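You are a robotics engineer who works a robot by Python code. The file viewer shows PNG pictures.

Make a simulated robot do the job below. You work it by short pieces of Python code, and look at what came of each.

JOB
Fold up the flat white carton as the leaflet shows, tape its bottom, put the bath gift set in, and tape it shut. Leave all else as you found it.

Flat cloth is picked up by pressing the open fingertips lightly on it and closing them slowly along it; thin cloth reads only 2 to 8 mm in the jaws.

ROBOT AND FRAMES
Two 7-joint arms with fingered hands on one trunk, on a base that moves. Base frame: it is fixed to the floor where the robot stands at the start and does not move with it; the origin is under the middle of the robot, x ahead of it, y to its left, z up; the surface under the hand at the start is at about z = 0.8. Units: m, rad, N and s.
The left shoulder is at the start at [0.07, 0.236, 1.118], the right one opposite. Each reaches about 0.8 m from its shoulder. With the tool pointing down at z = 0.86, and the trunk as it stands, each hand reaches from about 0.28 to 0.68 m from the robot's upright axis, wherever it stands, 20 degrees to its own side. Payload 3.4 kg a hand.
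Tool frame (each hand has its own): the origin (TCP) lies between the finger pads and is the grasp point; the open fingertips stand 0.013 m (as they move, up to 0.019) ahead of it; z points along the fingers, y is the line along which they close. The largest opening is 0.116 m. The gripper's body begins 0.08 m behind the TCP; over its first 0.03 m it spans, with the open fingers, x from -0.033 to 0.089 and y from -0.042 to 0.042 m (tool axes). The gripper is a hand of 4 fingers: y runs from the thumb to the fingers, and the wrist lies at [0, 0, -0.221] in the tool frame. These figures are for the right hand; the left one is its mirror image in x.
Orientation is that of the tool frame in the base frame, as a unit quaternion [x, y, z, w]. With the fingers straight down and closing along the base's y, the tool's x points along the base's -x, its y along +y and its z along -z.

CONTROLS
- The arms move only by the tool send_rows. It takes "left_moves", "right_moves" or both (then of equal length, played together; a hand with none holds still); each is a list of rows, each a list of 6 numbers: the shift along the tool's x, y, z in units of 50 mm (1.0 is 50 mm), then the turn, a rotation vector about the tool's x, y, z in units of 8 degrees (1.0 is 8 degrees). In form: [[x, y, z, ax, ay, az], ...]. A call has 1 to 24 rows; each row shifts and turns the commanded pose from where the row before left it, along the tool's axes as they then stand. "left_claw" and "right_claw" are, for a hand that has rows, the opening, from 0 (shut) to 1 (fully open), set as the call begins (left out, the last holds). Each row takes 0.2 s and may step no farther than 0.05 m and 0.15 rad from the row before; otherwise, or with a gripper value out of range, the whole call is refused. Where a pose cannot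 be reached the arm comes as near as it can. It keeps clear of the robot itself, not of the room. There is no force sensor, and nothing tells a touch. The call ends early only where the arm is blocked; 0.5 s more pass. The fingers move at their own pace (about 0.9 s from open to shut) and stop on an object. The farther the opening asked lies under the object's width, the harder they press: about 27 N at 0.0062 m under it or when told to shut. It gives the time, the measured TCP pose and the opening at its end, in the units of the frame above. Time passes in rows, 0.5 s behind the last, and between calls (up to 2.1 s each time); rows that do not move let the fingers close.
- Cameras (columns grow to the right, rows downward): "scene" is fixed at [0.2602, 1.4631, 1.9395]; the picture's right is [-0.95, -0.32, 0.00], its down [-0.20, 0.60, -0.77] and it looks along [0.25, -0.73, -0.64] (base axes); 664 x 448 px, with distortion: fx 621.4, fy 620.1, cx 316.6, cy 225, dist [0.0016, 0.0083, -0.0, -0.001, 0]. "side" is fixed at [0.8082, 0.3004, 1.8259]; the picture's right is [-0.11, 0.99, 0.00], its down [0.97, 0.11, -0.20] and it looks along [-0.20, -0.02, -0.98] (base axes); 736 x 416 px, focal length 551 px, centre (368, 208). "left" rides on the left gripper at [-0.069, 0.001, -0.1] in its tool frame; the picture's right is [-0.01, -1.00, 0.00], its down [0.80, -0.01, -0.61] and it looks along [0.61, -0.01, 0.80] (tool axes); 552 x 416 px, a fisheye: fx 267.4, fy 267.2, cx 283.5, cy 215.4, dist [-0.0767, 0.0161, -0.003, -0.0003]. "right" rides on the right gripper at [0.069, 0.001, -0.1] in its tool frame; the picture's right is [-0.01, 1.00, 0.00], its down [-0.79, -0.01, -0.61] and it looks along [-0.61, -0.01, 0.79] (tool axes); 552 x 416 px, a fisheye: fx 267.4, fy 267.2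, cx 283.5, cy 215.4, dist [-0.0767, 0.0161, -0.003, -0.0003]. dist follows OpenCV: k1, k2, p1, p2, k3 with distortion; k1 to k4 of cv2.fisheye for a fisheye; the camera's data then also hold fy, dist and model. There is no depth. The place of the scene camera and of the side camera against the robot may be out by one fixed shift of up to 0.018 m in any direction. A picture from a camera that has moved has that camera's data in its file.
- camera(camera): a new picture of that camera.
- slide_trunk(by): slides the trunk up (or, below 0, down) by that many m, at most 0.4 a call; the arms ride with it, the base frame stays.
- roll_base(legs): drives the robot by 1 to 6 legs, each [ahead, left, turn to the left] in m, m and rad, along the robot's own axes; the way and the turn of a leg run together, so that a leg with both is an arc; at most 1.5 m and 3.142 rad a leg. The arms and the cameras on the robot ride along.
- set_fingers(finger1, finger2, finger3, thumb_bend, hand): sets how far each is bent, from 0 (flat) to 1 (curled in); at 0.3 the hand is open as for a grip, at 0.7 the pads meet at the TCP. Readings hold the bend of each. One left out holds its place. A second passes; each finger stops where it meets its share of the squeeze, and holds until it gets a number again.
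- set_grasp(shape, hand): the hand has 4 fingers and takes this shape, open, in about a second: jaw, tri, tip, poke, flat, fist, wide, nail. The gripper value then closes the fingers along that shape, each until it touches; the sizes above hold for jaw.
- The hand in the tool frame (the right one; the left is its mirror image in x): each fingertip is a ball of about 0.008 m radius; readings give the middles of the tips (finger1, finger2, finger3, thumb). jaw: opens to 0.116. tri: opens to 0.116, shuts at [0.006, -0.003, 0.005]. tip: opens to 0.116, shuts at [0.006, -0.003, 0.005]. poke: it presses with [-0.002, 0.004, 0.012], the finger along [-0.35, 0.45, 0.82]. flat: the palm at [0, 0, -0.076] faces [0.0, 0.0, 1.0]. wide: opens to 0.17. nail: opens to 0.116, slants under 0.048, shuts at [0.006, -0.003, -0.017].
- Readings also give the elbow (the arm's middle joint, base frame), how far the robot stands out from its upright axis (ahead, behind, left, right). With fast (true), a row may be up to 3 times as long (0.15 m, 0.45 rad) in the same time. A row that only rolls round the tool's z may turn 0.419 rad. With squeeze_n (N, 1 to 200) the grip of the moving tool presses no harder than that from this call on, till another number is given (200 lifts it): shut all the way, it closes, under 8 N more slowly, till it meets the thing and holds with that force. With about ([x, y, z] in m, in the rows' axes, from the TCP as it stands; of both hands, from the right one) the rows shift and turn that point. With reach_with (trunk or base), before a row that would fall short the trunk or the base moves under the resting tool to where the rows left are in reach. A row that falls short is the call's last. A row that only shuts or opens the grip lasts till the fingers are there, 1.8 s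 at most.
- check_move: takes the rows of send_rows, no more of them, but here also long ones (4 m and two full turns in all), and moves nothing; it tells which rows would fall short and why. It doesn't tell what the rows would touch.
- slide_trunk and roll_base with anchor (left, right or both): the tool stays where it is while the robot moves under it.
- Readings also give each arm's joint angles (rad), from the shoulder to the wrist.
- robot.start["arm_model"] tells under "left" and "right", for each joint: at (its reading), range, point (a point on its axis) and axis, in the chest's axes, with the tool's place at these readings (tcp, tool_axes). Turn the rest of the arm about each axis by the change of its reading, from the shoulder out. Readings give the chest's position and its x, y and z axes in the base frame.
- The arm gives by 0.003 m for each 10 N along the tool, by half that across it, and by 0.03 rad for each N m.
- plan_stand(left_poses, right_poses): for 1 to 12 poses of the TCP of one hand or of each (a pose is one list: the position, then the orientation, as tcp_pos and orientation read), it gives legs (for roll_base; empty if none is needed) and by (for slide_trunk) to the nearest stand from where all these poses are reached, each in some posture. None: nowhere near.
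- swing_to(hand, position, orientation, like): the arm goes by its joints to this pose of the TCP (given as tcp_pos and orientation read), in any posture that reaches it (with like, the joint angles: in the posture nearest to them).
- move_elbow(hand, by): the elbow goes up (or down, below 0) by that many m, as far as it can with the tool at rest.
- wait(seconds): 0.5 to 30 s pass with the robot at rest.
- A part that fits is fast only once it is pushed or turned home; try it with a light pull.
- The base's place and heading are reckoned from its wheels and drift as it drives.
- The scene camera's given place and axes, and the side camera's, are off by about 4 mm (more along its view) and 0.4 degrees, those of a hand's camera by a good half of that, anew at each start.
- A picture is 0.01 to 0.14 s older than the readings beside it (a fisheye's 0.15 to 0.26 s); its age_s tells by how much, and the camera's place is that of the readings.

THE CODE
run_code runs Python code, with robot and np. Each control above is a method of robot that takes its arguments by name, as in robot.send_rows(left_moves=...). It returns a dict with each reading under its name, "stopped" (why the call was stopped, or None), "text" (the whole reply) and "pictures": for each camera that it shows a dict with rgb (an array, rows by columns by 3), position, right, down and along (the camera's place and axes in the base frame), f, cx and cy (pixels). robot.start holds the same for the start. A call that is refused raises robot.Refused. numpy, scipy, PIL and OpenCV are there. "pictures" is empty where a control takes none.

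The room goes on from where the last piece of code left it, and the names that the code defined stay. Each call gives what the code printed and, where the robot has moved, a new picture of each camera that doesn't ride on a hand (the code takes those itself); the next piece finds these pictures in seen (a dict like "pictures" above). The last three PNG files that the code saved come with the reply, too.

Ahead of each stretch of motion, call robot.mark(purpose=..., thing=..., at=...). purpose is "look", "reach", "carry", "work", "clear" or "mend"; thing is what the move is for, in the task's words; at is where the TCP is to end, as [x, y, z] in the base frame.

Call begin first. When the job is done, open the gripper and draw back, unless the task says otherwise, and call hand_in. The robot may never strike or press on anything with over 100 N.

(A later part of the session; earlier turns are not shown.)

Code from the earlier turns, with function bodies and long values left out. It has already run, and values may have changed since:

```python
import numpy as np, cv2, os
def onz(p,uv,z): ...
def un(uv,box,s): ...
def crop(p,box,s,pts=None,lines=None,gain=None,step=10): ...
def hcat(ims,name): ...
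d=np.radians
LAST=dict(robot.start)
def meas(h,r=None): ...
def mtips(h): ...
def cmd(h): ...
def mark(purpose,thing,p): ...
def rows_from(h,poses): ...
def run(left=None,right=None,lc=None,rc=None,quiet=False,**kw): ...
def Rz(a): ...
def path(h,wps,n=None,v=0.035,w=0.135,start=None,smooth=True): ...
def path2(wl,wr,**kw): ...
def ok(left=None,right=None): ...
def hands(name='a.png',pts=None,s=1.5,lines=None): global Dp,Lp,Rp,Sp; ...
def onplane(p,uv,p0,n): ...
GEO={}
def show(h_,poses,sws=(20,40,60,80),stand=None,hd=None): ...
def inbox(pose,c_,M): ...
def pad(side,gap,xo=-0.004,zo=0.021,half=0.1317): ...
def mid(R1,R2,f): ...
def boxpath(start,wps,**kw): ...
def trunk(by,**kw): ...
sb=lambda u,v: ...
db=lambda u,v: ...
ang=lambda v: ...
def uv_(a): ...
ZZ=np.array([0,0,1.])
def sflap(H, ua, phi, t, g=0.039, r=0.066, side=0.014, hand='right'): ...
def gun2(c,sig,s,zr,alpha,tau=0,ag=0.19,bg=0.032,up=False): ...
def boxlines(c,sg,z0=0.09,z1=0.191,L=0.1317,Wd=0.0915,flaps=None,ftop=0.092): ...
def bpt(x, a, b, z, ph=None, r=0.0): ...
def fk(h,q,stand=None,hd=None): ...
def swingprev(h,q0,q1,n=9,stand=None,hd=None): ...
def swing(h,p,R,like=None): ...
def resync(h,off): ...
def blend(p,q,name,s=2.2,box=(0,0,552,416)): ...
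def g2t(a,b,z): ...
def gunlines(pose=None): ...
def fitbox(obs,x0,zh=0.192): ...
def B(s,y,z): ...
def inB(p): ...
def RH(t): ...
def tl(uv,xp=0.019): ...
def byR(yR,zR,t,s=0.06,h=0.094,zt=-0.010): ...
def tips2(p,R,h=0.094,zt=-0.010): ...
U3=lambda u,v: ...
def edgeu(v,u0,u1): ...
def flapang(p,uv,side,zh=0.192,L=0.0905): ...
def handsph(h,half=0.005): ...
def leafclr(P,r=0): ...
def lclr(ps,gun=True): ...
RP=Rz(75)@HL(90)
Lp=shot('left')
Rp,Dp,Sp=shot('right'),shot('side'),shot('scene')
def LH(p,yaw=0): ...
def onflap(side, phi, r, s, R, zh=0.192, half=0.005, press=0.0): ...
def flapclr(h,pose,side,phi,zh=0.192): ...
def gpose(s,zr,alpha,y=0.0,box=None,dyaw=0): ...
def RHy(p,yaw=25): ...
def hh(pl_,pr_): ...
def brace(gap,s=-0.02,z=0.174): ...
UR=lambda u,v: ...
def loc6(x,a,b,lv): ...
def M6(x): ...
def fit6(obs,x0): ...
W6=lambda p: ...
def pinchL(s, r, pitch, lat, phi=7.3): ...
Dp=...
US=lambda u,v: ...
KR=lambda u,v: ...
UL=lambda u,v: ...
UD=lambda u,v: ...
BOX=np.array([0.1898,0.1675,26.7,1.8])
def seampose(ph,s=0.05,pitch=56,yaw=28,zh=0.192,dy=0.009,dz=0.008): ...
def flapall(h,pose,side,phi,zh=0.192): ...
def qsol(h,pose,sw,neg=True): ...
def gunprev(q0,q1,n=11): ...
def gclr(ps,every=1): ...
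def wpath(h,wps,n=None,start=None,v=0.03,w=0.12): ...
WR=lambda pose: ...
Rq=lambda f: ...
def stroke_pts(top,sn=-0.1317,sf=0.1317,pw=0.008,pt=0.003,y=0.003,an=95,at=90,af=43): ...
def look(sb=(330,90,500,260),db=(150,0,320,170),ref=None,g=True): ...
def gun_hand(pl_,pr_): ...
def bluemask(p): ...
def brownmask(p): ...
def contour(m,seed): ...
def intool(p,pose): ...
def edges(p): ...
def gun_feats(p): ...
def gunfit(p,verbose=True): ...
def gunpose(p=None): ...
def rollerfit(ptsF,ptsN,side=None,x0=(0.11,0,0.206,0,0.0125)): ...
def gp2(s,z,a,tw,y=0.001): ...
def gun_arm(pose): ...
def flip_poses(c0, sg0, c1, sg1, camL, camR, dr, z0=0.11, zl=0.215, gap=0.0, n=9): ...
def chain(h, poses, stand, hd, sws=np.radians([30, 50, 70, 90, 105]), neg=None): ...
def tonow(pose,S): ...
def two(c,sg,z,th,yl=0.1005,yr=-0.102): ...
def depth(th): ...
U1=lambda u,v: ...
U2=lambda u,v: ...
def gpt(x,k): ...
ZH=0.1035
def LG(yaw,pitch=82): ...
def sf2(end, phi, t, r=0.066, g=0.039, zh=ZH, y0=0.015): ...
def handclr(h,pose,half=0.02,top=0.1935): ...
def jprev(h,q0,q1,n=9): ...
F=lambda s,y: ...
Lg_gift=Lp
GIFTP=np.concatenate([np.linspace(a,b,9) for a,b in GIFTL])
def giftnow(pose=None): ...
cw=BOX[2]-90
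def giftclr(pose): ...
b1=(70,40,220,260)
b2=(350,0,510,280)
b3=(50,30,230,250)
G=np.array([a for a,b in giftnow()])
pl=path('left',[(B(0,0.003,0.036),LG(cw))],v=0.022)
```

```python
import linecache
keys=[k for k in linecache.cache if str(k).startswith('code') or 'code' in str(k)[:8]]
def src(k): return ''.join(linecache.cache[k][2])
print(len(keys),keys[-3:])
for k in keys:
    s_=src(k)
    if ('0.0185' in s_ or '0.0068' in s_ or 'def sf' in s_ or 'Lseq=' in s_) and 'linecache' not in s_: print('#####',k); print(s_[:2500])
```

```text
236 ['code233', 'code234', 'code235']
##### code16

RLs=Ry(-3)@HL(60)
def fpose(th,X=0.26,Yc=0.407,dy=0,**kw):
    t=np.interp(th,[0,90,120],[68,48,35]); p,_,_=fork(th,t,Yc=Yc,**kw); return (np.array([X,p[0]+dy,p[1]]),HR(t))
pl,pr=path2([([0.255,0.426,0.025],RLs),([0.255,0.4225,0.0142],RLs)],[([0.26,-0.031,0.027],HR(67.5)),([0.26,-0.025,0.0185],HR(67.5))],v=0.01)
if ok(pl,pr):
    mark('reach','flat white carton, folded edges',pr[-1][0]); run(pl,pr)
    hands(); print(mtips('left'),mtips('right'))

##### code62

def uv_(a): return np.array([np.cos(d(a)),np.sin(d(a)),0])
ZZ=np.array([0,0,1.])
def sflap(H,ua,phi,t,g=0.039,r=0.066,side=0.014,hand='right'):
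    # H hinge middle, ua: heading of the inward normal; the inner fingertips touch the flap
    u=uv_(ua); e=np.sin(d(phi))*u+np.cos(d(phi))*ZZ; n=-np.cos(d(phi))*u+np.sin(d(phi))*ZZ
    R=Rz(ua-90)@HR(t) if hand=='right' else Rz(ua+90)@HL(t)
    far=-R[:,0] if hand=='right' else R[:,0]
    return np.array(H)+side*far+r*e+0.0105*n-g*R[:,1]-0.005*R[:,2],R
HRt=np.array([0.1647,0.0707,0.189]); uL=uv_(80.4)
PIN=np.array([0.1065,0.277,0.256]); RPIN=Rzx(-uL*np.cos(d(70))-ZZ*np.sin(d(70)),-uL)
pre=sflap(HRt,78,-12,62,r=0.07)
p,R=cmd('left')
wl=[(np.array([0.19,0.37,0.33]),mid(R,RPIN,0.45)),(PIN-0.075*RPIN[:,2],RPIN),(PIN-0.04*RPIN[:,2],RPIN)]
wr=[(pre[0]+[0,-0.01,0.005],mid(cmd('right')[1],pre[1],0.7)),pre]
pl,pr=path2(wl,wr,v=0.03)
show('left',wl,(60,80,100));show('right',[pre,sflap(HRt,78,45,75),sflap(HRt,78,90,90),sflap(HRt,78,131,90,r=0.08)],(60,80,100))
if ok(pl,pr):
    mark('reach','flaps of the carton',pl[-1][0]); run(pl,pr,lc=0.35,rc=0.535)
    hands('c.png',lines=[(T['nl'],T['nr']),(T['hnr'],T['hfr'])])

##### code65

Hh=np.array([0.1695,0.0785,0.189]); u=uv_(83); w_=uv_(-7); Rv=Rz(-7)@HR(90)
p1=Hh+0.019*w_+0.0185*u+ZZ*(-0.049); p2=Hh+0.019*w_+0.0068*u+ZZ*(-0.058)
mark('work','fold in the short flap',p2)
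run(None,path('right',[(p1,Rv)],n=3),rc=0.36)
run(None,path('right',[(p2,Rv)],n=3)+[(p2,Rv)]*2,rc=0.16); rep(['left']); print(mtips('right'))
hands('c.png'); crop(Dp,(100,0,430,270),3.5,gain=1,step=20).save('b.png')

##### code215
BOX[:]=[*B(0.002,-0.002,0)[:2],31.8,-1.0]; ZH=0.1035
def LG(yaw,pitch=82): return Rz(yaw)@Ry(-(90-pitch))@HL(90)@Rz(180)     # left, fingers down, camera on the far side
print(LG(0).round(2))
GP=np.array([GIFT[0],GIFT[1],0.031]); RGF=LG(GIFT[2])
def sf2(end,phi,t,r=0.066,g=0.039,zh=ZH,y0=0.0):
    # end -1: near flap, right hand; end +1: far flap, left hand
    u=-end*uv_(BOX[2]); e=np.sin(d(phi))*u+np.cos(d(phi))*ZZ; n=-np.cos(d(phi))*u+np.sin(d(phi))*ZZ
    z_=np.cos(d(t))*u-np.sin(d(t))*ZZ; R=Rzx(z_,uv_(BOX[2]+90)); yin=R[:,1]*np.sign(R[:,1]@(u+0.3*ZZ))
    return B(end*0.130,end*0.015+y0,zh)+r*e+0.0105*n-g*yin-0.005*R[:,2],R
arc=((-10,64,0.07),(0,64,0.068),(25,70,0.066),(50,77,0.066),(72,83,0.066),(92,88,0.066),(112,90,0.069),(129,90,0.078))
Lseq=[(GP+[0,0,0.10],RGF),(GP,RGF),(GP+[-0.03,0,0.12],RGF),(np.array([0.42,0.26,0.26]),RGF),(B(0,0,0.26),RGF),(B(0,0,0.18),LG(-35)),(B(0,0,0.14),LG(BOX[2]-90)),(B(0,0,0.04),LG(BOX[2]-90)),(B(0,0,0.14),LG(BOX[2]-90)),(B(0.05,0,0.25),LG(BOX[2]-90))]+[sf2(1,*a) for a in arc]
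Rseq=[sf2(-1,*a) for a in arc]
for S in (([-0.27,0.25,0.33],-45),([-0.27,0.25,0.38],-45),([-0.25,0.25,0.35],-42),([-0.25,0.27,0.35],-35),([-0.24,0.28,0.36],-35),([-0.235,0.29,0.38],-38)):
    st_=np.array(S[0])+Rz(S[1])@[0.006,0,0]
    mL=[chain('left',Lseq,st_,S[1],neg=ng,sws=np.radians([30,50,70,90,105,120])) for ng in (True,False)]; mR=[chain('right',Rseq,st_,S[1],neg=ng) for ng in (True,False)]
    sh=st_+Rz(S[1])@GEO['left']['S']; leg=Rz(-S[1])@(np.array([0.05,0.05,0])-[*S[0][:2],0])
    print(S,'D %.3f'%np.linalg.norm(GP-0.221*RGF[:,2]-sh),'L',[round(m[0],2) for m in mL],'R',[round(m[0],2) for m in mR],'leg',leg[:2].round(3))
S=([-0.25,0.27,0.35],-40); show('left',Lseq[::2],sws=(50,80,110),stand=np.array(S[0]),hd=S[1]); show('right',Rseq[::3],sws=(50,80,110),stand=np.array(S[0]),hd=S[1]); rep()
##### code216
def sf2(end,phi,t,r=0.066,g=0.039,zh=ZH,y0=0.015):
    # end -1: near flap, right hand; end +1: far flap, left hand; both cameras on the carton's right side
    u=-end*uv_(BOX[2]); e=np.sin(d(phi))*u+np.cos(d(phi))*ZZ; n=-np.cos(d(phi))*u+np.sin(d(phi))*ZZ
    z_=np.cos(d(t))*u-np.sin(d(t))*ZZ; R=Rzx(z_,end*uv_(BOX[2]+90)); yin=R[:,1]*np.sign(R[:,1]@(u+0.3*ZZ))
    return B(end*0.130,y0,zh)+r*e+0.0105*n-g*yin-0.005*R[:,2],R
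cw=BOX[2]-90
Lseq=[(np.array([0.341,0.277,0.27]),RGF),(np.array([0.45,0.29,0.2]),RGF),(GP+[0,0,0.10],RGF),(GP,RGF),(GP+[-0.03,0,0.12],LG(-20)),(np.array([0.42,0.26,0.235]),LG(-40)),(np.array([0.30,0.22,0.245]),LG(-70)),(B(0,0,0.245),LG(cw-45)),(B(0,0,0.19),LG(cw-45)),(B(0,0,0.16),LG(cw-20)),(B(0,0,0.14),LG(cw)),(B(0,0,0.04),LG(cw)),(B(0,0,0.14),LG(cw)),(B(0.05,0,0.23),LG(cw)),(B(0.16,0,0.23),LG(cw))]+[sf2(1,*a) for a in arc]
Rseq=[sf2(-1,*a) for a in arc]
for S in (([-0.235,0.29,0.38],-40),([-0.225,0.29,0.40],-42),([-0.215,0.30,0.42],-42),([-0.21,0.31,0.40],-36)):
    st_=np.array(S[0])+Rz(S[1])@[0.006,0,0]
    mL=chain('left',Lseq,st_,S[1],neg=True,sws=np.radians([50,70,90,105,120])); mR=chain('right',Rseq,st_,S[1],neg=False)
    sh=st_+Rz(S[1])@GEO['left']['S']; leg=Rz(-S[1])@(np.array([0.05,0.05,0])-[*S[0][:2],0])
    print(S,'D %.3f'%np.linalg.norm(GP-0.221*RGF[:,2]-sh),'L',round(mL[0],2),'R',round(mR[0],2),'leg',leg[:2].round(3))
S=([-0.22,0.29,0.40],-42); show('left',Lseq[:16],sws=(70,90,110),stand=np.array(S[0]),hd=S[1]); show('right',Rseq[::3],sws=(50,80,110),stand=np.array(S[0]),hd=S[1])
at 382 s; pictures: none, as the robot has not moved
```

```python
for u in [(697,110),(730,370),(765,560),(800,730),(838,900)]: print('R near short',inB(onz(Rp,un(u,b3,5),0.1935)).round(4))
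OFF={'left':(0.002,0.003),'right':(0.0,-0.002)}
def sf3(end,phi,t,r):
    h='left' if end>0 else 'right'; g=0.044 if end>0 else 0.039
    p,R=sf2(end,phi,t,r,g=g,y0=0.0155); return p+Rz(BOX[2])@[*OFF[h],0],R
Ls,Rs_=sf3(1,-10,64,0.07),sf3(-1,-10,64,0.07)
print(inB(Ls[0]),inB(Rs_[0]),inB(cmd('right')[0]))
wl=[(B(0,0.003,0.075),LG(cw)),(B(0.01,0.008,0.16),LG(cw)),(B(0.055,0.014,0.222),mid(LG(cw),Ls[1],0.3)),(B(0.13,0.018,0.238),mid(LG(cw),Ls[1],0.6)),(B(0.192,0.018,0.222),mid(LG(cw),Ls[1],0.9)),Ls]
pl=[cmd('left')]*2+path('left',wl,v=0.03)
pr=path('right',[Rs_],n=len(pl))
def panclr(h,pose,half,phs=(0,0),phl=(0,0)):
    # clearance of the hand to the four flaps and four walls
    S=handsph(h,half); b=inB(pose[0]+S[:,:3]@pose[1].T)-[*OFF[h],0]; o=[]
    def rect(c,e1,l1,e2,l2):
        v=b-c; a1=np.clip(v@e1,-l1,l1); a2=np.clip(v@e2,0,l2); return (np.linalg.norm(v-np.outer(a1,e1)-np.outer(a2,e2),axis=1)-S[:,3]).min()-0.0015
    ex,ey=np.eye(3)[:2]
    for sg,ph in zip((1,-1),phs): o.append(rect(np.array([sg*0.130,0,ZH]),ey,0.088,-sg*ex*np.sin(d(ph))+ZZ*np.cos(d(ph)),0.09))
    for sg,ph in zip((1,-1),phl): o.append(rect(np.array([0,sg*0.091,ZH]),ex,0.129,-sg*ey*np.sin(d(ph))+ZZ*np.cos(d(ph)),0.09))
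    for sg in (1,-1): o.append(rect(np.array([sg*0.130,0,0]),ey,0.091,ZZ,ZH))
    for sg in (1,-1): o.append(rect(np.array([0,sg*0.091,0]),ex,0.13,ZZ,ZH))
    return np.round(np.array(o)*1000).astype(int)
for a,b in zip(pl,pr): print(inB(a[0]).round(3),panclr('left',a,0.044)[:4],panclr('right',b,0.039)[:4],hh(a,b))
print(ok(pl,pr),lclr(pl[::3],gun=False)[0])
```

```text
R near short [-0.1322 -0.088   0.1935]
R near short [-0.1331 -0.0418  0.1935]
R near short [-0.1346 -0.0072  0.1935]
R near short [-0.1357  0.0262  0.1935]
R near short [-0.1365  0.0638  0.1935]
[0.1962 0.0185 0.1558] [-0.1897  0.0135  0.158 ] [-0.2361 -0.0124  0.2694]
[-0.     0.003  0.036] [63 60 12 10] [328  98 127 115] 0.1532
[-0.     0.003  0.036] [63 60 12 10] [326  94 123 112] 0.1506
[-0.     0.003  0.042] [61 58 12 10] [322  87 117 107] 0.1452
[-0.     0.003  0.058] [58 54 12 10] [318  81 111 103] 0.1391
[0.    0.003 0.086] [57 53 13 10] [314  74 105  99] 0.1363
[0.002 0.004 0.115] [55 55 26 23] [310  68  99  95] 0.1417
[0.007 0.006 0.143] [50 60 45 46] [306  61  93  91] 0.1447
[0.013 0.009 0.169] [44 67 47 67] [302  55  88  88] 0.1486
[0.027 0.011 0.196] [37 89 51 70] [298  49  83  85] 0.1553
[0.047 0.013 0.217] [ 32 119  54  74] [295  43  78  83] 0.1714
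[0.069 0.015 0.227] [ 20 146  55  78] [291  37  73  81] 0.1935
[0.097 0.017 0.235] [ 18 176  55  81] [288  32  69  80] 0.2223
[0.126 0.018 0.238] [ 36 207  64  89] [284  27  65  79] 0.2523
[0.158 0.018 0.235] [ 44 239  67  92] [281  24  62  78] 0.2848
[0.187 0.018 0.227] [ 38 267  65  90] [277  21  58  78] 0.3137
[0.194 0.018 0.213] [ 29 272  60  86] [274  17  55  78] 0.3188
[0.196 0.018 0.185] [ 14 272  52  81] [271  14  51  77] 0.3173
[0.196 0.018 0.163] [ 12 271  50  79] [269  11  49  77] 0.3162
[0.196 0.018 0.156] [ 12 271  49  78] [269  10  48  78] 0.3159
True [0.266 0.269 0.276 0.253 0.189 0.111 0.098]
at 382 s; pictures: scene, side
```

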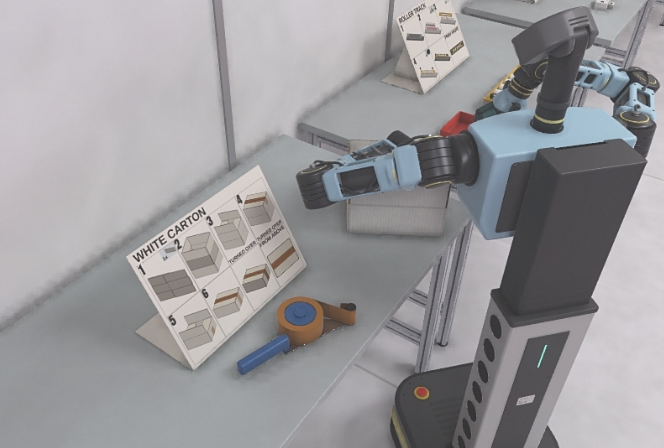

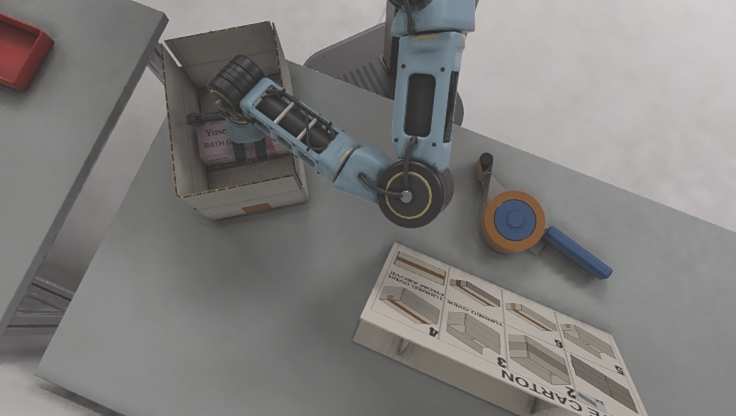

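```python
mark('clear','bath gift set',cmd('left')[0]); run([cmd('left')],lc=0.62,quiet=True); print(LAST['left_finger_gap'])
pl=path('left',wl,v=0.03); pr=path('right',[Rs_],n=len(pl))
mark('reach','short top flaps of the carton',Ls[0]); run(pl,pr)
ls=boxlines(BOX[:2],BOX[2],0,0.1935,Wd=0.091)+boxlines(BOX[:2],BOX[2],ZH,ZH,Wd=0.091)
hands('a.png',lines=ls)
```

```text
0.0723
left tcp [0.3467 0.2966 0.1562] err mm [-0.1  0.1  0.4] rot deg [ 0.1 -0.1  0.1] gap 0.0723 q [ 0.81  1.36 -0.81  1.6   1.88 -1.63  1.49] elbow [0.22 0.57 0.36]
right tcp [0.021  0.0897 0.1593] err mm [-0.4  0.8  1.3] rot deg [-0.   0.1  0.1] gap 0.0618 q [ 1.23  0.68 -1.41  2.38 -1.96  1.3   0.37] elbow [-0.27 -0.19  0.32]
t 388.2 stopped None base [-0.22   0.298] chest z 0.393
at 388 s; pictures: scene, side, a.png
```

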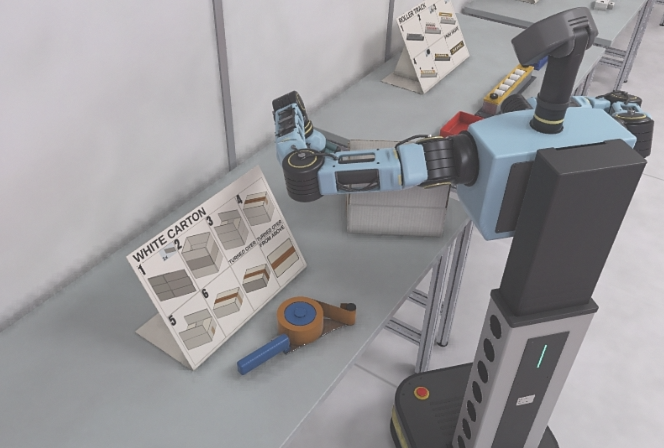

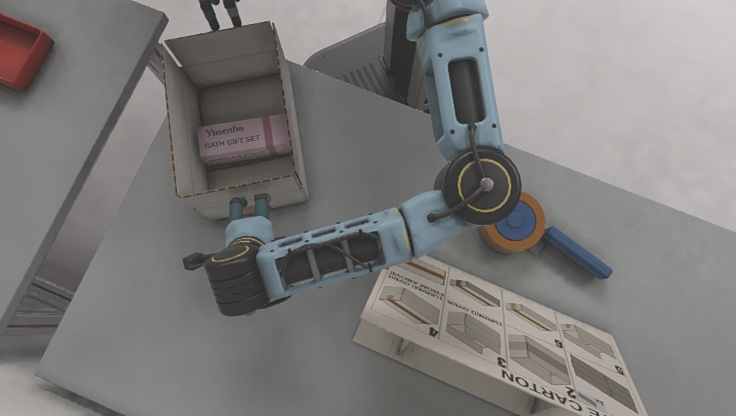

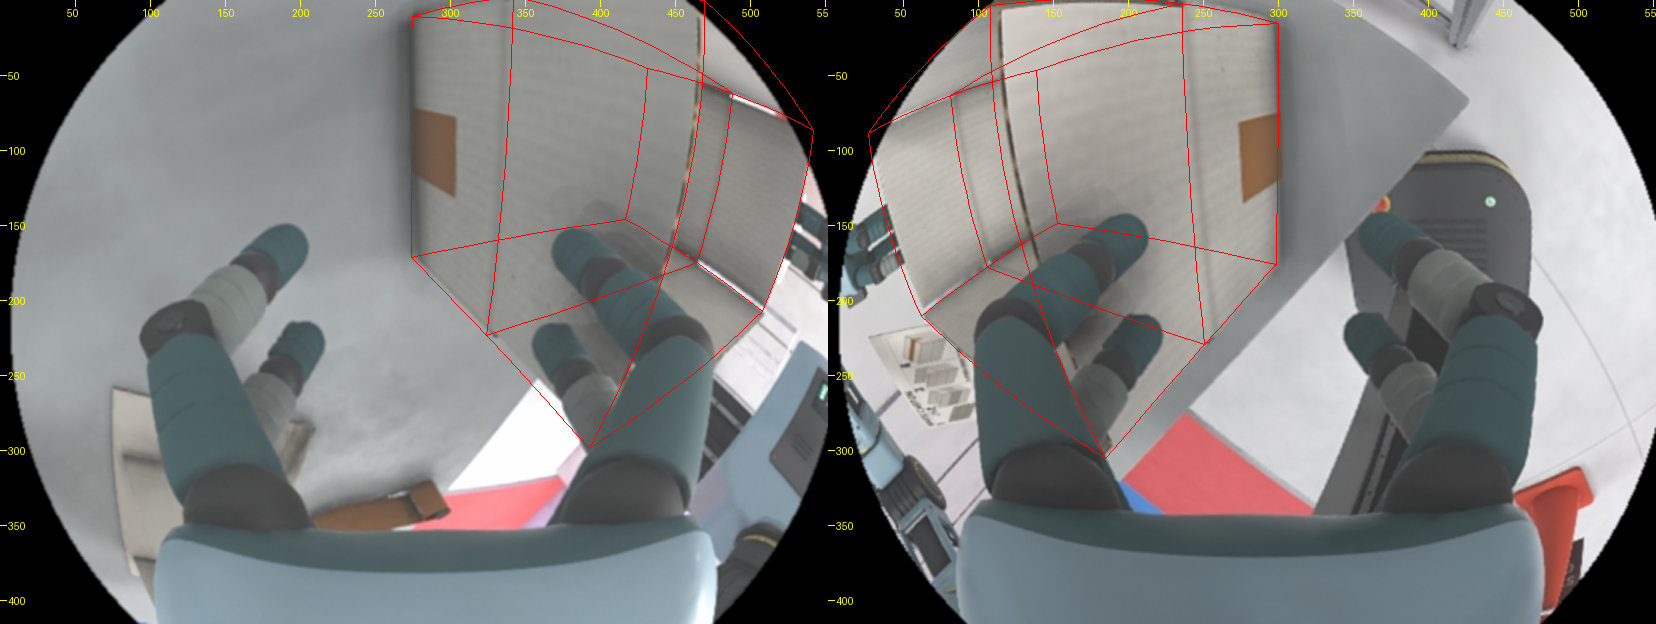

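```python
bl=(250,0,520,280); br=(60,0,330,280)
hcat([crop(Lp,bl,3,gain=True,step=20),crop(Rp,br,3,gain=True,step=20)],'a.png')
def prof(p,v,u0,u1):
    a=np.asarray(p['rgb'],float).mean(2)[v-3:v+4,u0:u1].mean(0); return u0+a.argmin(),a
for nm,p,rng in (('L',Lp,[(20,330,350),(60,328,348),(120,325,345),(180,320,340)]),('R',Rp,[(20,232,250),(60,234,252),(120,236,254),(190,242,260)])):
    for v,u0,u1 in rng:
        u,a=prof(p,v,u0,u1); 
        print(nm,v,u,[inB(onplane(p,(u,v),B((1 if nm=='L' else -1)*s_,0,0),uv_(BOX[2]))).round(4) for s_ in (0.1315,0.135)])
for nm,p,rng in (('L',Lp,[(20,455,480),(60,455,475),(120,445,470)]),('R',Rp,[(20,105,125),(60,108,128),(120,115,140)])):
    for v,u0,u1 in rng:
        u,a=prof(p,v,u0,u1); print(nm,'top',v,u,[inB(onz(p,(u,v),z_)).round(4) for z_ in (0.190,0.1935)])
```

```text
L 20 336 [array([ 0.1315, -0.0731,  0.0974]), array([ 0.135 , -0.0724,  0.1021])]
L 60 335 [array([ 0.1315, -0.0428,  0.0979]), array([ 0.135 , -0.0431,  0.1026])]
L 120 333 [array([0.1315, 0.0012, 0.1   ]), array([ 0.135 , -0.0004,  0.1047])]
L 180 329 [array([0.1315, 0.049 , 0.1022]), array([0.135 , 0.0458, 0.1068])]
R 20 239 [array([-0.1315, -0.0775,  0.1003]), array([-0.135 , -0.0768,  0.1053])]
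R 60 242 [array([-0.1315, -0.0478,  0.0982]), array([-0.135 , -0.0481,  0.1033])]
R 120 247 [array([-0.1315, -0.003 ,  0.0959]), array([-0.135 , -0.0048,  0.101 ])]
R 190 254 [array([-0.1315,  0.0572,  0.0931]), array([-0.135 ,  0.0533,  0.0984])]
L top 20 465 [array([ 0.1298, -0.0801,  0.19  ]), array([ 0.1369, -0.0782,  0.1935])]
L top 60 464 [array([ 0.1289, -0.0598,  0.19  ]), array([ 0.136 , -0.0592,  0.1935])]
L top 120 455 [array([ 0.129 , -0.0301,  0.19  ]), array([ 0.1362, -0.0314,  0.1935])]
R top 20 114 [array([-0.1309, -0.0821,  0.19  ]), array([-0.1372, -0.0806,  0.1935])]
R top 60 117 [array([-0.1318, -0.0625,  0.19  ]), array([-0.1381, -0.0622,  0.1935])]
R top 120 126 [array([-0.1322, -0.0346,  0.19  ]), array([-0.1385, -0.036 ,  0.1935])]
at 388 s; pictures: a.png
```

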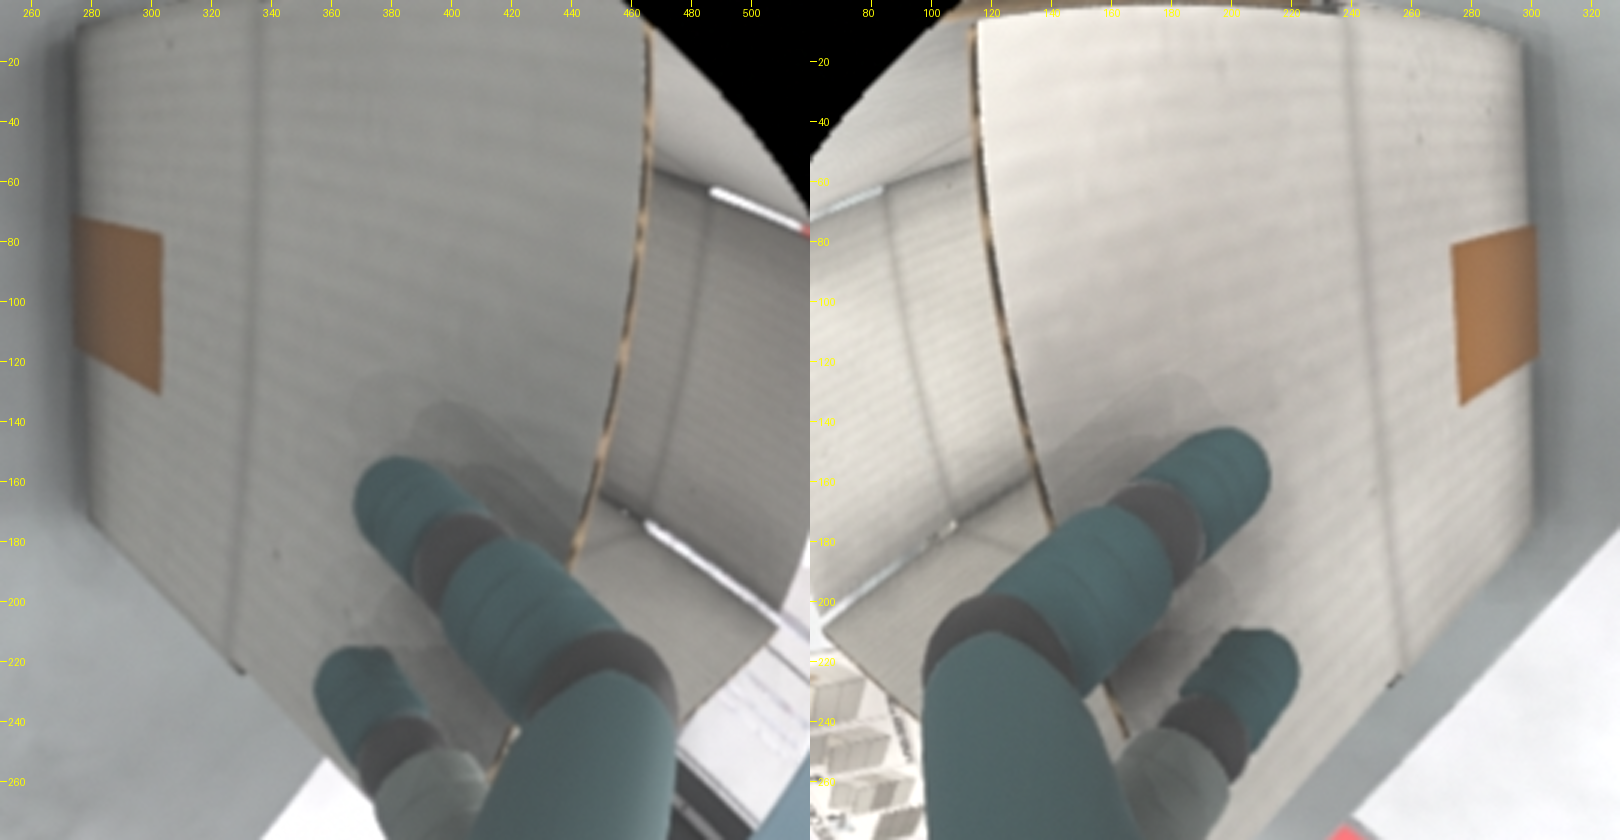

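```python
OFF={'left':(0.0005,0.003),'right':(-0.0025,-0.002)}; ZH=0.100
def sf3(end,phi,t,r):
    h='left' if end>0 else 'right'; g=0.044 if end>0 else 0.039
    p,R=sf2(end,phi,t,r,g=g,y0=0.0155,zh=0.100); return p+Rz(BOX[2])@[*OFF[h],0],R
arc2=((0,64,0.069),(25,70,0.066),(50,77,0.066),(72,83,0.066),(92,88,0.066),(112,90,0.068),(130,90,0.070),(148,90,0.068),(165,90,0.064))
wl=[sf3(1,*a) for a in arc2]; wr=[sf3(-1,*a) for a in arc2]
for a,l_,r_ in zip(arc2,wl,wr): print(a[0],inB(l_[0]).round(3),panclr('left',l_,0.044,(a[0],a[0])),inB(r_[0]).round(3),panclr('right',r_,0.039,(a[0],a[0])),hh(l_,r_))
pl,pr=path2(wl,wr,v=0.014,w=0.06); print(len(pl),ok(pl,pr))
show('left',wl[-3:],sws=(60,80,100)); show('right',wr[-3:],sws=(60,80,100))
```

```text
0 [0.183 0.019 0.154] [  0 259  45  75  61 270  81 103] [-0.18   0.013  0.156] [257   0  45  75 270  61  81 103] 0.2929
25 [0.155 0.019 0.154] [  2 188  43  67  58 241  77 100] [-0.152  0.013  0.156] [186   2  43  65 241  58  77 100] 0.2278
50 [0.131 0.019 0.145] [  2 129  41  44  43 212  67  92] [-0.128  0.013  0.147] [127   2  41  43 211  37  64  90] 0.1679
72 [0.115 0.019 0.13 ] [  2  97  41  29  25 187  55  83] [-0.112  0.013  0.131] [ 95   2  41  29 185  19  54  82] 0.1285
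92 [0.108 0.019 0.112] [  2  88  33  17  13 170  48  78] [-0.105  0.013  0.112] [ 85   2  33  17 168   4  48  78] 0.1082
112 [0.108 0.018 0.089] [  2  94  18  11  12 164  44  72] [-0.105  0.013  0.089] [ 92   2  18  11 161   2  44  72] 0.1041
130 [0.114 0.019 0.068] [  2 114  13  11  18 169  41  53] [-0.111  0.013  0.068] [112   2  13  11 166   8  41  53] 0.1173
148 [0.13  0.019 0.053] [  2 149  13  11  16 184  41  40] [-0.127  0.013  0.053] [147   2  13  11 182  17  41  40] 0.1482
165 [0.148 0.019 0.046] [  1 190  18  16  12 202  41  36] [-0.145  0.013  0.046] [187   1  16  13 200  11  41  35] 0.1846
17 True
[0.277 0.253 0.068] 60:(2.0|1.0 -1.8 1.9) 60:(2.0|-2.1 1.8 -1.2) 80:(2.0|1.2 -1.5 2.0) 80:(2.0|-1.9 1.5 -1.1) 100:(2.0|1.4 -1.3 2.1) 100:(2.0|-1.7 1.3 -1.0)
[0.29  0.261 0.053] 60:(2.0|1.0 -1.8 1.8) 60:(2.0|-2.2 1.8 -1.3) 80:(2.0|1.2 -1.5 2.0) 80:(2.0|-1.9 1.5 -1.2) 100:(2.0|1.4 -1.2 2.0) 100:(2.0|-1.7 1.2 -1.1)
[0.306 0.271 0.046] 60:(1.9|1.0 -1.7 1.8) 60:(1.9|-2.2 1.7 -1.4) 80:(1.9|1.2 -1.5 1.9) 80:(1.9|-1.9 1.5 -1.2) 100:(1.9|1.4 -1.2 2.0) 100:(1.9|-1.7 1.2 -1.2)
[0.088 0.13  0.068] 60:(1.7|1.0 -1.7 -2.9) 60:(1.7|-2.1 1.7 0.2) 80:(1.7|1.3 -1.5 -2.8) 80:(1.7|-1.9 1.5 0.3) 100:(1.7|1.5 -1.3 -2.8) 100:(1.7|-1.6 1.3 0.4)
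[0.075 0.122 0.053] 60:(1.7|1.0 -1.7 -2.9) 60:(1.7|-2.1 1.7 0.2) 80:(1.7|1.2 -1.5 -2.8) 80:(1.7|-1.9 1.5 0.3) 100:(1.7|1.5 -1.2 -2.7) 100:(1.7|-1.7 1.2 0.4)
[0.06  0.113 0.046] 60:(1.8|1.0 -1.7 -2.9) 60:(1.8|-2.2 1.7 0.2) 80:(1.8|1.2 -1.5 -2.8) 80:(1.8|-1.9 1.5 0.4) 100:(1.8|1.4 -1.2 -2.7) 100:(1.8|-1.7 1.2 0.4)
at 388 s; pictures: scene, side
```

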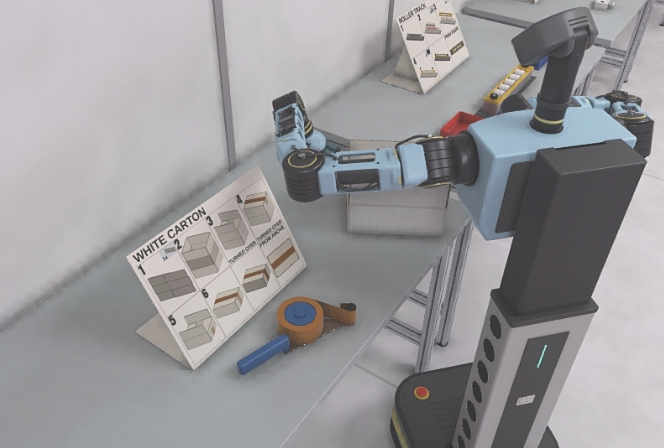

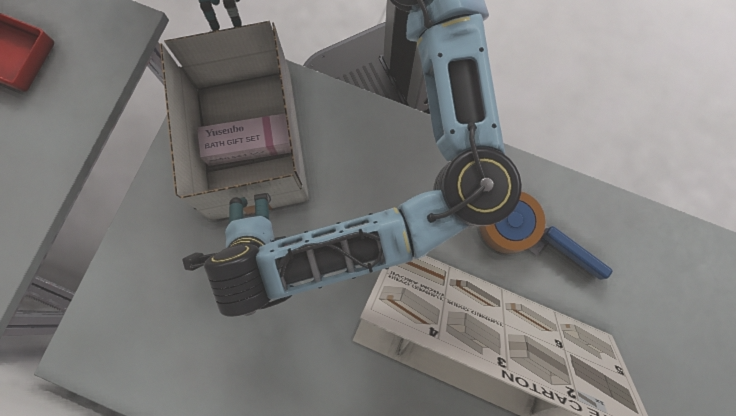

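```python
def sf3(end,phi,t,r):
    h='left' if end>0 else 'right'
    p,R=sf2(end,phi,t,r,g=0.044,y0=0.0155,zh=0.100); return p+Rz(BOX[2])@[*OFF[h],0],R
wl=[sf3(1,*a) for a in arc2]; wr=[sf3(-1,*a) for a in arc2]
pl,pr=path2(wl[:-1],wr[:-1],v=0.013,w=0.06); print(len(pl))
if ok(pl,pr):
    mark('work','fold in the short top flaps',wl[-1][0]); run(pl,pr,rc=0.62)
    print(inB(mtips('left')).round(4),inB(mtips('right')).round(4))
    ls=boxlines(BOX[:2],BOX[2],0,0.1935,Wd=0.091)
    hands('a.png'); crop(Dp,(130,0,340,240),4.5,lines=ls,gain=True,step=20).save('b.png')
```

```text
17
left tcp [0.2887 0.2615 0.0533] err mm [-1.5  0.1  0.4] rot deg [ 0.1  0.2 -0.1] gap 0.0744 q [ 0.78  1.27 -1.08  2.01  1.26 -1.42  2.  ] elbow [0.22 0.56 0.33]
right tcp [0.0726 0.1197 0.0536] err mm [1.7 0.2 0.7] rot deg [ 0.1 -0.   0.1] gap 0.0743 q [ 1.26  0.11 -1.66  1.74 -1.9   1.5   0.36] elbow [-0.14 -0.1   0.31]
t 392.1 stopped None base [-0.22   0.298] chest z 0.393
[[0.1723 0.0001 0.0475]
 [0.1729 0.0383 0.0481]
 [0.0822 0.0381 0.0498]
 [0.0829 0.0011 0.0484]] [[-0.1742 -0.0066  0.0482]
 [-0.1744  0.0315  0.0488]
 [-0.0862  0.0317  0.048 ]
 [-0.084  -0.0051  0.0479]]
at 392 s; pictures: scene, side, a.png, b.png
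```

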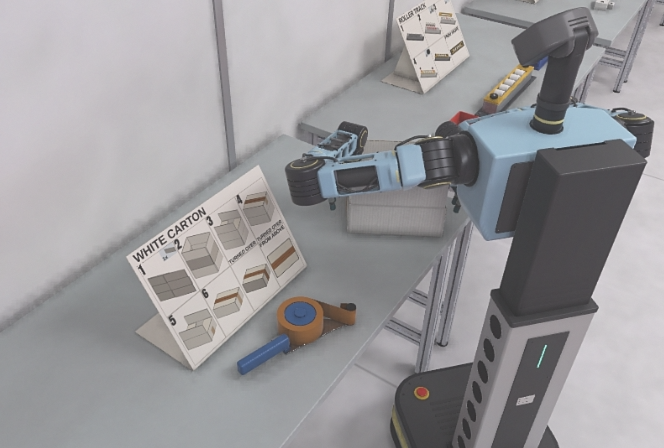

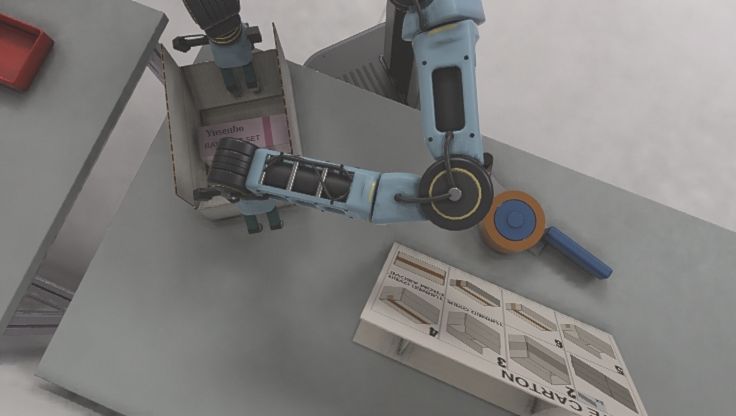

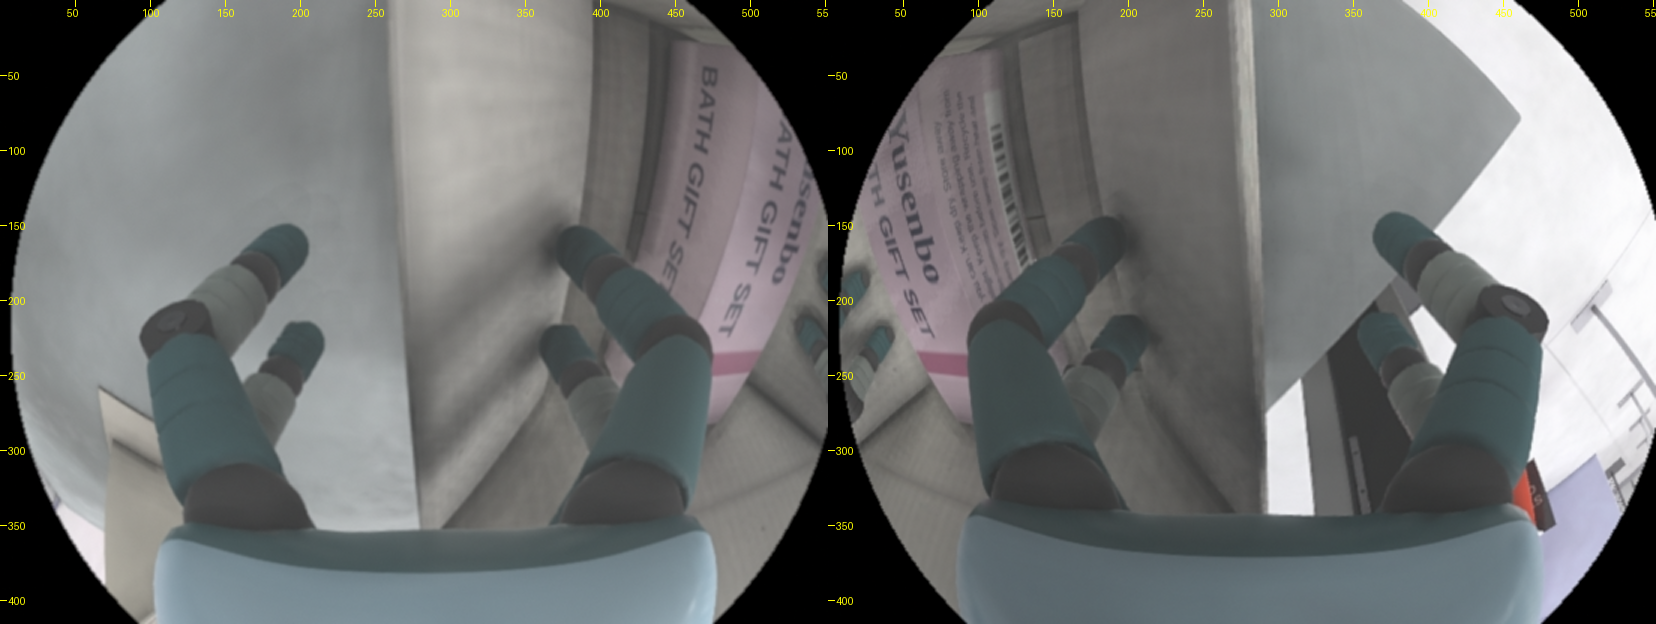

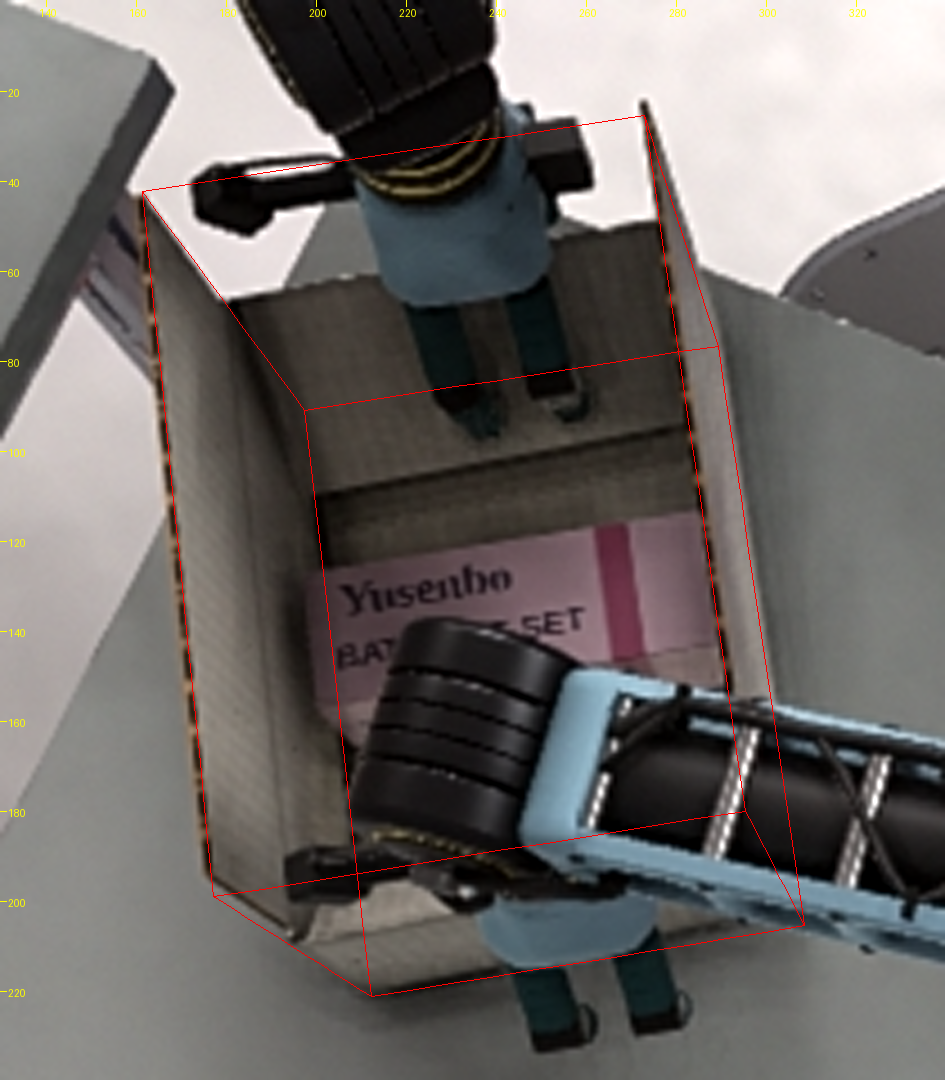

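```python
TZ=0.105; dz=TZ-0.1935
def tapeseq():
    return [gpose(-0.17,0.15+dz,95),gp2(-0.143,0.143+dz,97,12),gp2(-0.143,0.19+dz,97,3),gpose(-0.12,0.202+dz,94),gpose(-0.045,0.202+dz,90),gpose(0.06,0.2005+dz,82),gpose(0.092,0.2+dz,66),gpose(0.118,0.2+dz,45),gpose(0.151,0.1915+dz,42),gpose(0.113,0.185+dz,36),gpose(0.113,0.16+dz,36),(gpose(0.113,0.165+dz,36)[0],gpose(0,0,31)[1]),gpose(0.134,0.146+dz,43),gpose(0.141,0.143+dz,62),gpose(0.168,0.155+dz,66)]
BXs=BOX.copy()
for sg in (31.8,34,37):
    BOX[2]=sg; print(sg,lclr(tapeseq())[0])
BOX[:]=BXs
TS=tapeseq(); gclr(TS[:2]); gclr(TS[8:13])
RHold=[seampose(90,zh=0.1035)]
PK3=np.array([0.1474,0.7752,0.030])
for S in (([-0.286,0.25,0.455],0),([-0.286,0.25,0.40],0),([-0.29,0.22,0.40],5),([-0.28,0.23,0.40],3),([-0.29,0.22,0.44],5)):
    st_=np.array(S[0])+Rz(S[1])@[0.002,0,0]; sh=st_+Rz(S[1])@GEO['left']['S']
    Dl=[np.linalg.norm(p-0.221*R[:,2]-sh) for p,R in TS+[(PK3,RP)]]
    print(S,'D',np.round([min(Dl),max(Dl[:-1]),Dl[-1]],3),'L',[round(chain('left',TS,st_,S[1],neg=ng,sws=np.radians([10,30,50,70,90,105]))[0],2) for ng in (True,False)],'R',[round(chain('right',RHold,st_,S[1],neg=ng)[0],2) for ng in (True,False)])
print(GEO['left']['S'])
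```

```text
31.8 [0.436 0.385 0.416 0.408 0.347 0.24  0.162 0.073 0.033 0.041 0.029 0.031 0.028 0.081 0.078]
34 [0.44  0.387 0.419 0.411 0.348 0.248 0.171 0.079 0.038 0.05  0.04  0.042 0.038 0.091 0.088]
37 [0.445 0.391 0.423 0.414 0.35  0.259 0.177 0.081 0.038 0.052 0.045 0.044 0.043 0.098 0.091]
[0.001 0.063 0.254] rol [0.045 0.088 0.062] zmin 0.050 xmin -0.073 box 0.026 leaf 0.436 wr [-0.12  0.25  0.25] D 0.246
[0.017 0.075 0.245] rol [0.1   0.123 0.071] zmin 0.059 xmin -0.038 box 0.000 leaf 0.385 wr [-0.1   0.26  0.25] D 0.237
[0.421 0.324 0.26 ] rol [0.318 0.257 0.103] zmin 0.091 xmin 0.291 box 0.007 leaf 0.132 wr [0.31 0.51 0.26] D 0.354
[0.403 0.313 0.239] rol [0.286 0.237 0.096] zmin 0.085 xmin 0.262 box 0.000 leaf 0.132 wr [0.29 0.5  0.24] D 0.343
[0.403 0.313 0.214] rol [0.286 0.237 0.072] zmin 0.060 xmin 0.262 box 0.000 leaf 0.130 wr [0.29 0.5  0.21] D 0.355
[0.403 0.313 0.219] rol [0.276 0.231 0.089] zmin 0.078 xmin 0.252 box 0.000 leaf 0.128 wr [0.29 0.5  0.22] D 0.352
[0.405 0.314 0.216] rol [0.304 0.248 0.057] zmin 0.046 xmin 0.275 box 0.000 leaf 0.132 wr [0.29 0.5  0.22] D 0.356
([-0.286, 0.25, 0.455], 0) D [0.294 0.56  0.509] L [np.float64(0.23), np.float64(0.09)] R [np.float64(0.9), np.float64(0.9)]
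([-0.286, 0.25, 0.4], 0) D [0.27  0.542 0.489] L [np.float64(0.13), np.float64(0.02)] R [np.float64(0.86), np.float64(0.94)]
([-0.29, 0.22, 0.4], 5) D [0.267 0.568 0.523] L [np.float64(0.12), np.float64(0.04)] R [np.float64(0.77), np.float64(0.96)]
([-0.28, 0.23, 0.4], 3) D [0.261 0.549 0.504] L [np.float64(0.1), np.float64(0.02)] R [np.float64(0.77), np.float64(0.96)]
([-0.29, 0.22, 0.44], 5) D [0.283 0.579 0.535] L [np.float64(0.19), np.float64(0.09)] R [np.float64(0.83), np.float64(0.95)]
[0.0665 0.2356 0.0004]
at 392 s; pictures: none, as the robot has not moved
```

```python
def cm(h,poses):
    t=robot.check_move(**{h+'_moves':rows_from(h,poses)})['text']; return t[:330]
for S in (([-0.286,0.25,0.455],0),([-0.29,0.235,0.455],2),([-0.30,0.25,0.44],0)):
    S_=(np.array(S[0])+Rz(S[1])@[0.002,0,0],S[1])
    seq=[TS[5],TS[4],gpose(-0.178,0.2+dz,95)]+TS[:5]
    print(S,cm('left',[tonow(p_,S_) for p_ in seq]))
SLF=-0.04
def lfl(side,ph,s=SLF,zh=0.1035):
    f=ph/90; r=0.070-0.010*f; pt=36+16*f
    return onflap(side,ph,r,s,LH(pt,0) if side>0 else RHy(pt,0),zh=zh,half=0.008)
for ph in (0,25,50,70,90):
    l_,r_=lfl(1,ph),lfl(-1,ph); print(ph,inB(l_[0]).round(3),inB(r_[0]).round(3),hh(l_,r_),'wr',(l_[0]-0.221*l_[1][:,2]).round(2),(r_[0]-0.221*r_[1][:,2]).round(2))
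st_=np.array([-0.284,0.25,0.455])
show('left',[lfl(1,0),lfl(1,90)],sws=(30,50,70,90),stand=st_,hd=0); show('right',[lfl(-1,0),lfl(-1,90),RHold[0]],sws=(30,50,70,90),stand=st_,hd=0)
print(LH(36).round(2),RHy(36,0).round(2),sf3(1,90,90,0.06)[1].round(2),sf3(-1,90,90,0.06)[1].round(2),sep='\n')
```

```text
([-0.286, 0.25, 0.455], 0) left hand would fall short: row 2, 3, 4, 5, 6, 7, 8 (row 2: the arm would meet the other arm; short by 0.107 m and 0.105 rad; the last pose is in reach with the trunk moved by -0.2 m; with reach_with the robot looks for a place from which the rows are in reach)
left fingertips at the last pose, as now bent (base frame): [[0.205,
([-0.29, 0.235, 0.455], 2) left hand would fall short: row 1, 2, 3, 4, 5, 6, 7, 8 (row 1: joint 5, 7 at its end (1 is at the shoulder); short by 0.009 m and 0.052 rad; the last pose is in reach with the trunk moved by -0.2 m; with reach_with the robot looks for a place from which the rows are in reach)
left fingertips at the last pose, as now bent (base f
([-0.3, 0.25, 0.44], 0) left hand would fall short: row 1, 2, 3, 4, 5, 6, 7, 8 (row 1: joint 5, 7 at its end (1 is at the shoulder); short by 0.032 m and 0.192 rad; the last pose is in reach with the trunk moved by -0.15 m; with reach_with the robot looks for a place from which the rows are in reach)
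left fingertips at the last pose, as now bent (base 
0 [-0.04   0.107  0.176] [-0.04  -0.107  0.176] 0.1865 wr [0.   0.4  0.31] [ 0.31 -0.09  0.31]
25 [-0.04   0.075  0.172] [-0.04  -0.075  0.172] 0.1218 wr [0.03 0.36 0.32] [ 0.28 -0.05  0.32]
50 [-0.04   0.05   0.156] [-0.04  -0.05   0.156] 0.0638 wr [0.05 0.33 0.31] [ 0.26 -0.02  0.31]
70 [-0.04   0.038  0.139] [-0.04  -0.038  0.139] 0.0341 wr [0.06 0.31 0.3 ] [ 0.25 -0.    0.3 ]
90 [-0.04   0.032  0.121] [-0.04  -0.032  0.121] 0.0157 wr [0.07 0.3  0.3 ] [0.24 0.01 0.3 ]
[0.099 0.248 0.176] 30:(2.3|0.6 -1.0 -0.2) 30:(2.3|-2.5 1.0 3.0) 50:(2.3|0.6 -0.9 0.1) 50:(2.3|-2.5 0.9 -3.0) 70:(2.3|0.5 -0.7 0.5) 70:(2.3|-2.6 0.7 -2.6) 90:(2.3|0.3 -0.6 1.0) 90:(2.3|-2.9 0.6 -2.1)
[0.139 0.184 0.121] 30:(1.9|0.5 -1.3 -0.0) 50:(1.9|0.6 -1.1 0.2) 50:(1.9|-2.5 1.1 -2.9) 70:(1.9|0.7 -0.9 0.5) 70:(1.9|-2.4 0.9 -2.7) 90:(1.9|0.8 -0.8 0.8) 90:(1.9|-2.4 0.8 -2.4)
[0.212 0.065 0.176] 50:(0.8|1.7 -1.9 1.3) 50:(0.8|-1.4 1.9 -1.9) 70:(0.8|2.0 -1.8 1.2) 70:(0.8|-1.1 1.8 -1.9) 90:(0.8|2.3 -1.7 1.2) 90:(0.8|-0.8 1.7 -2.0)
[0.173 0.129 0.121] 30:(1.3|1.2 -1.9 1.5) 30:(1.3|-2.0 1.9 -1.6) 50:(1.3|1.5 -1.7 1.6) 50:(1.3|-1.7 1.7 -1.6) 70:(1.3|1.8 -1.5 1.6) 70:(1.3|-1.4 1.5 -1.6) 90:(1.3|2.1 -1.3 1.5) 90:(1.3|-1.1 1.3 -1.7)
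[0.246 0.217 0.121] 30:(1.2|1.1 -1.5 2.0) 30:(1.2|-2.1 1.5 -1.1) 50:(1.2|1.3 -1.4 2.1) 50:(1.2|-1.8 1.4 -1.1) 70:(1.2|1.6 -1.2 2.1) 70:(1.2|-1.5 1.2 -1.0) 90:(1.2|1.9 -1.0 2.1) 90:(1.2|-1.2 1.0 -1.1)
[[ 0.85  0.31  0.43]
 [ 0.53 -0.5  -0.69]
 [ 0.    0.81 -0.59]]
[[ 0.85  0.31 -0.43]
 [ 0.53 -0.5   0.69]
 [ 0.   -0.81 -0.59]]
[[-0.53  0.85 -0.  ]
 [ 0.85  0.53 -0.  ]
 [ 0.   -0.   -1.  ]]
[[ 0.53 -0.85  0.  ]
 [-0.85 -0.53  0.  ]
 [ 0.   -0.   -1.  ]]
at 392 s; pictures: scene, side
```

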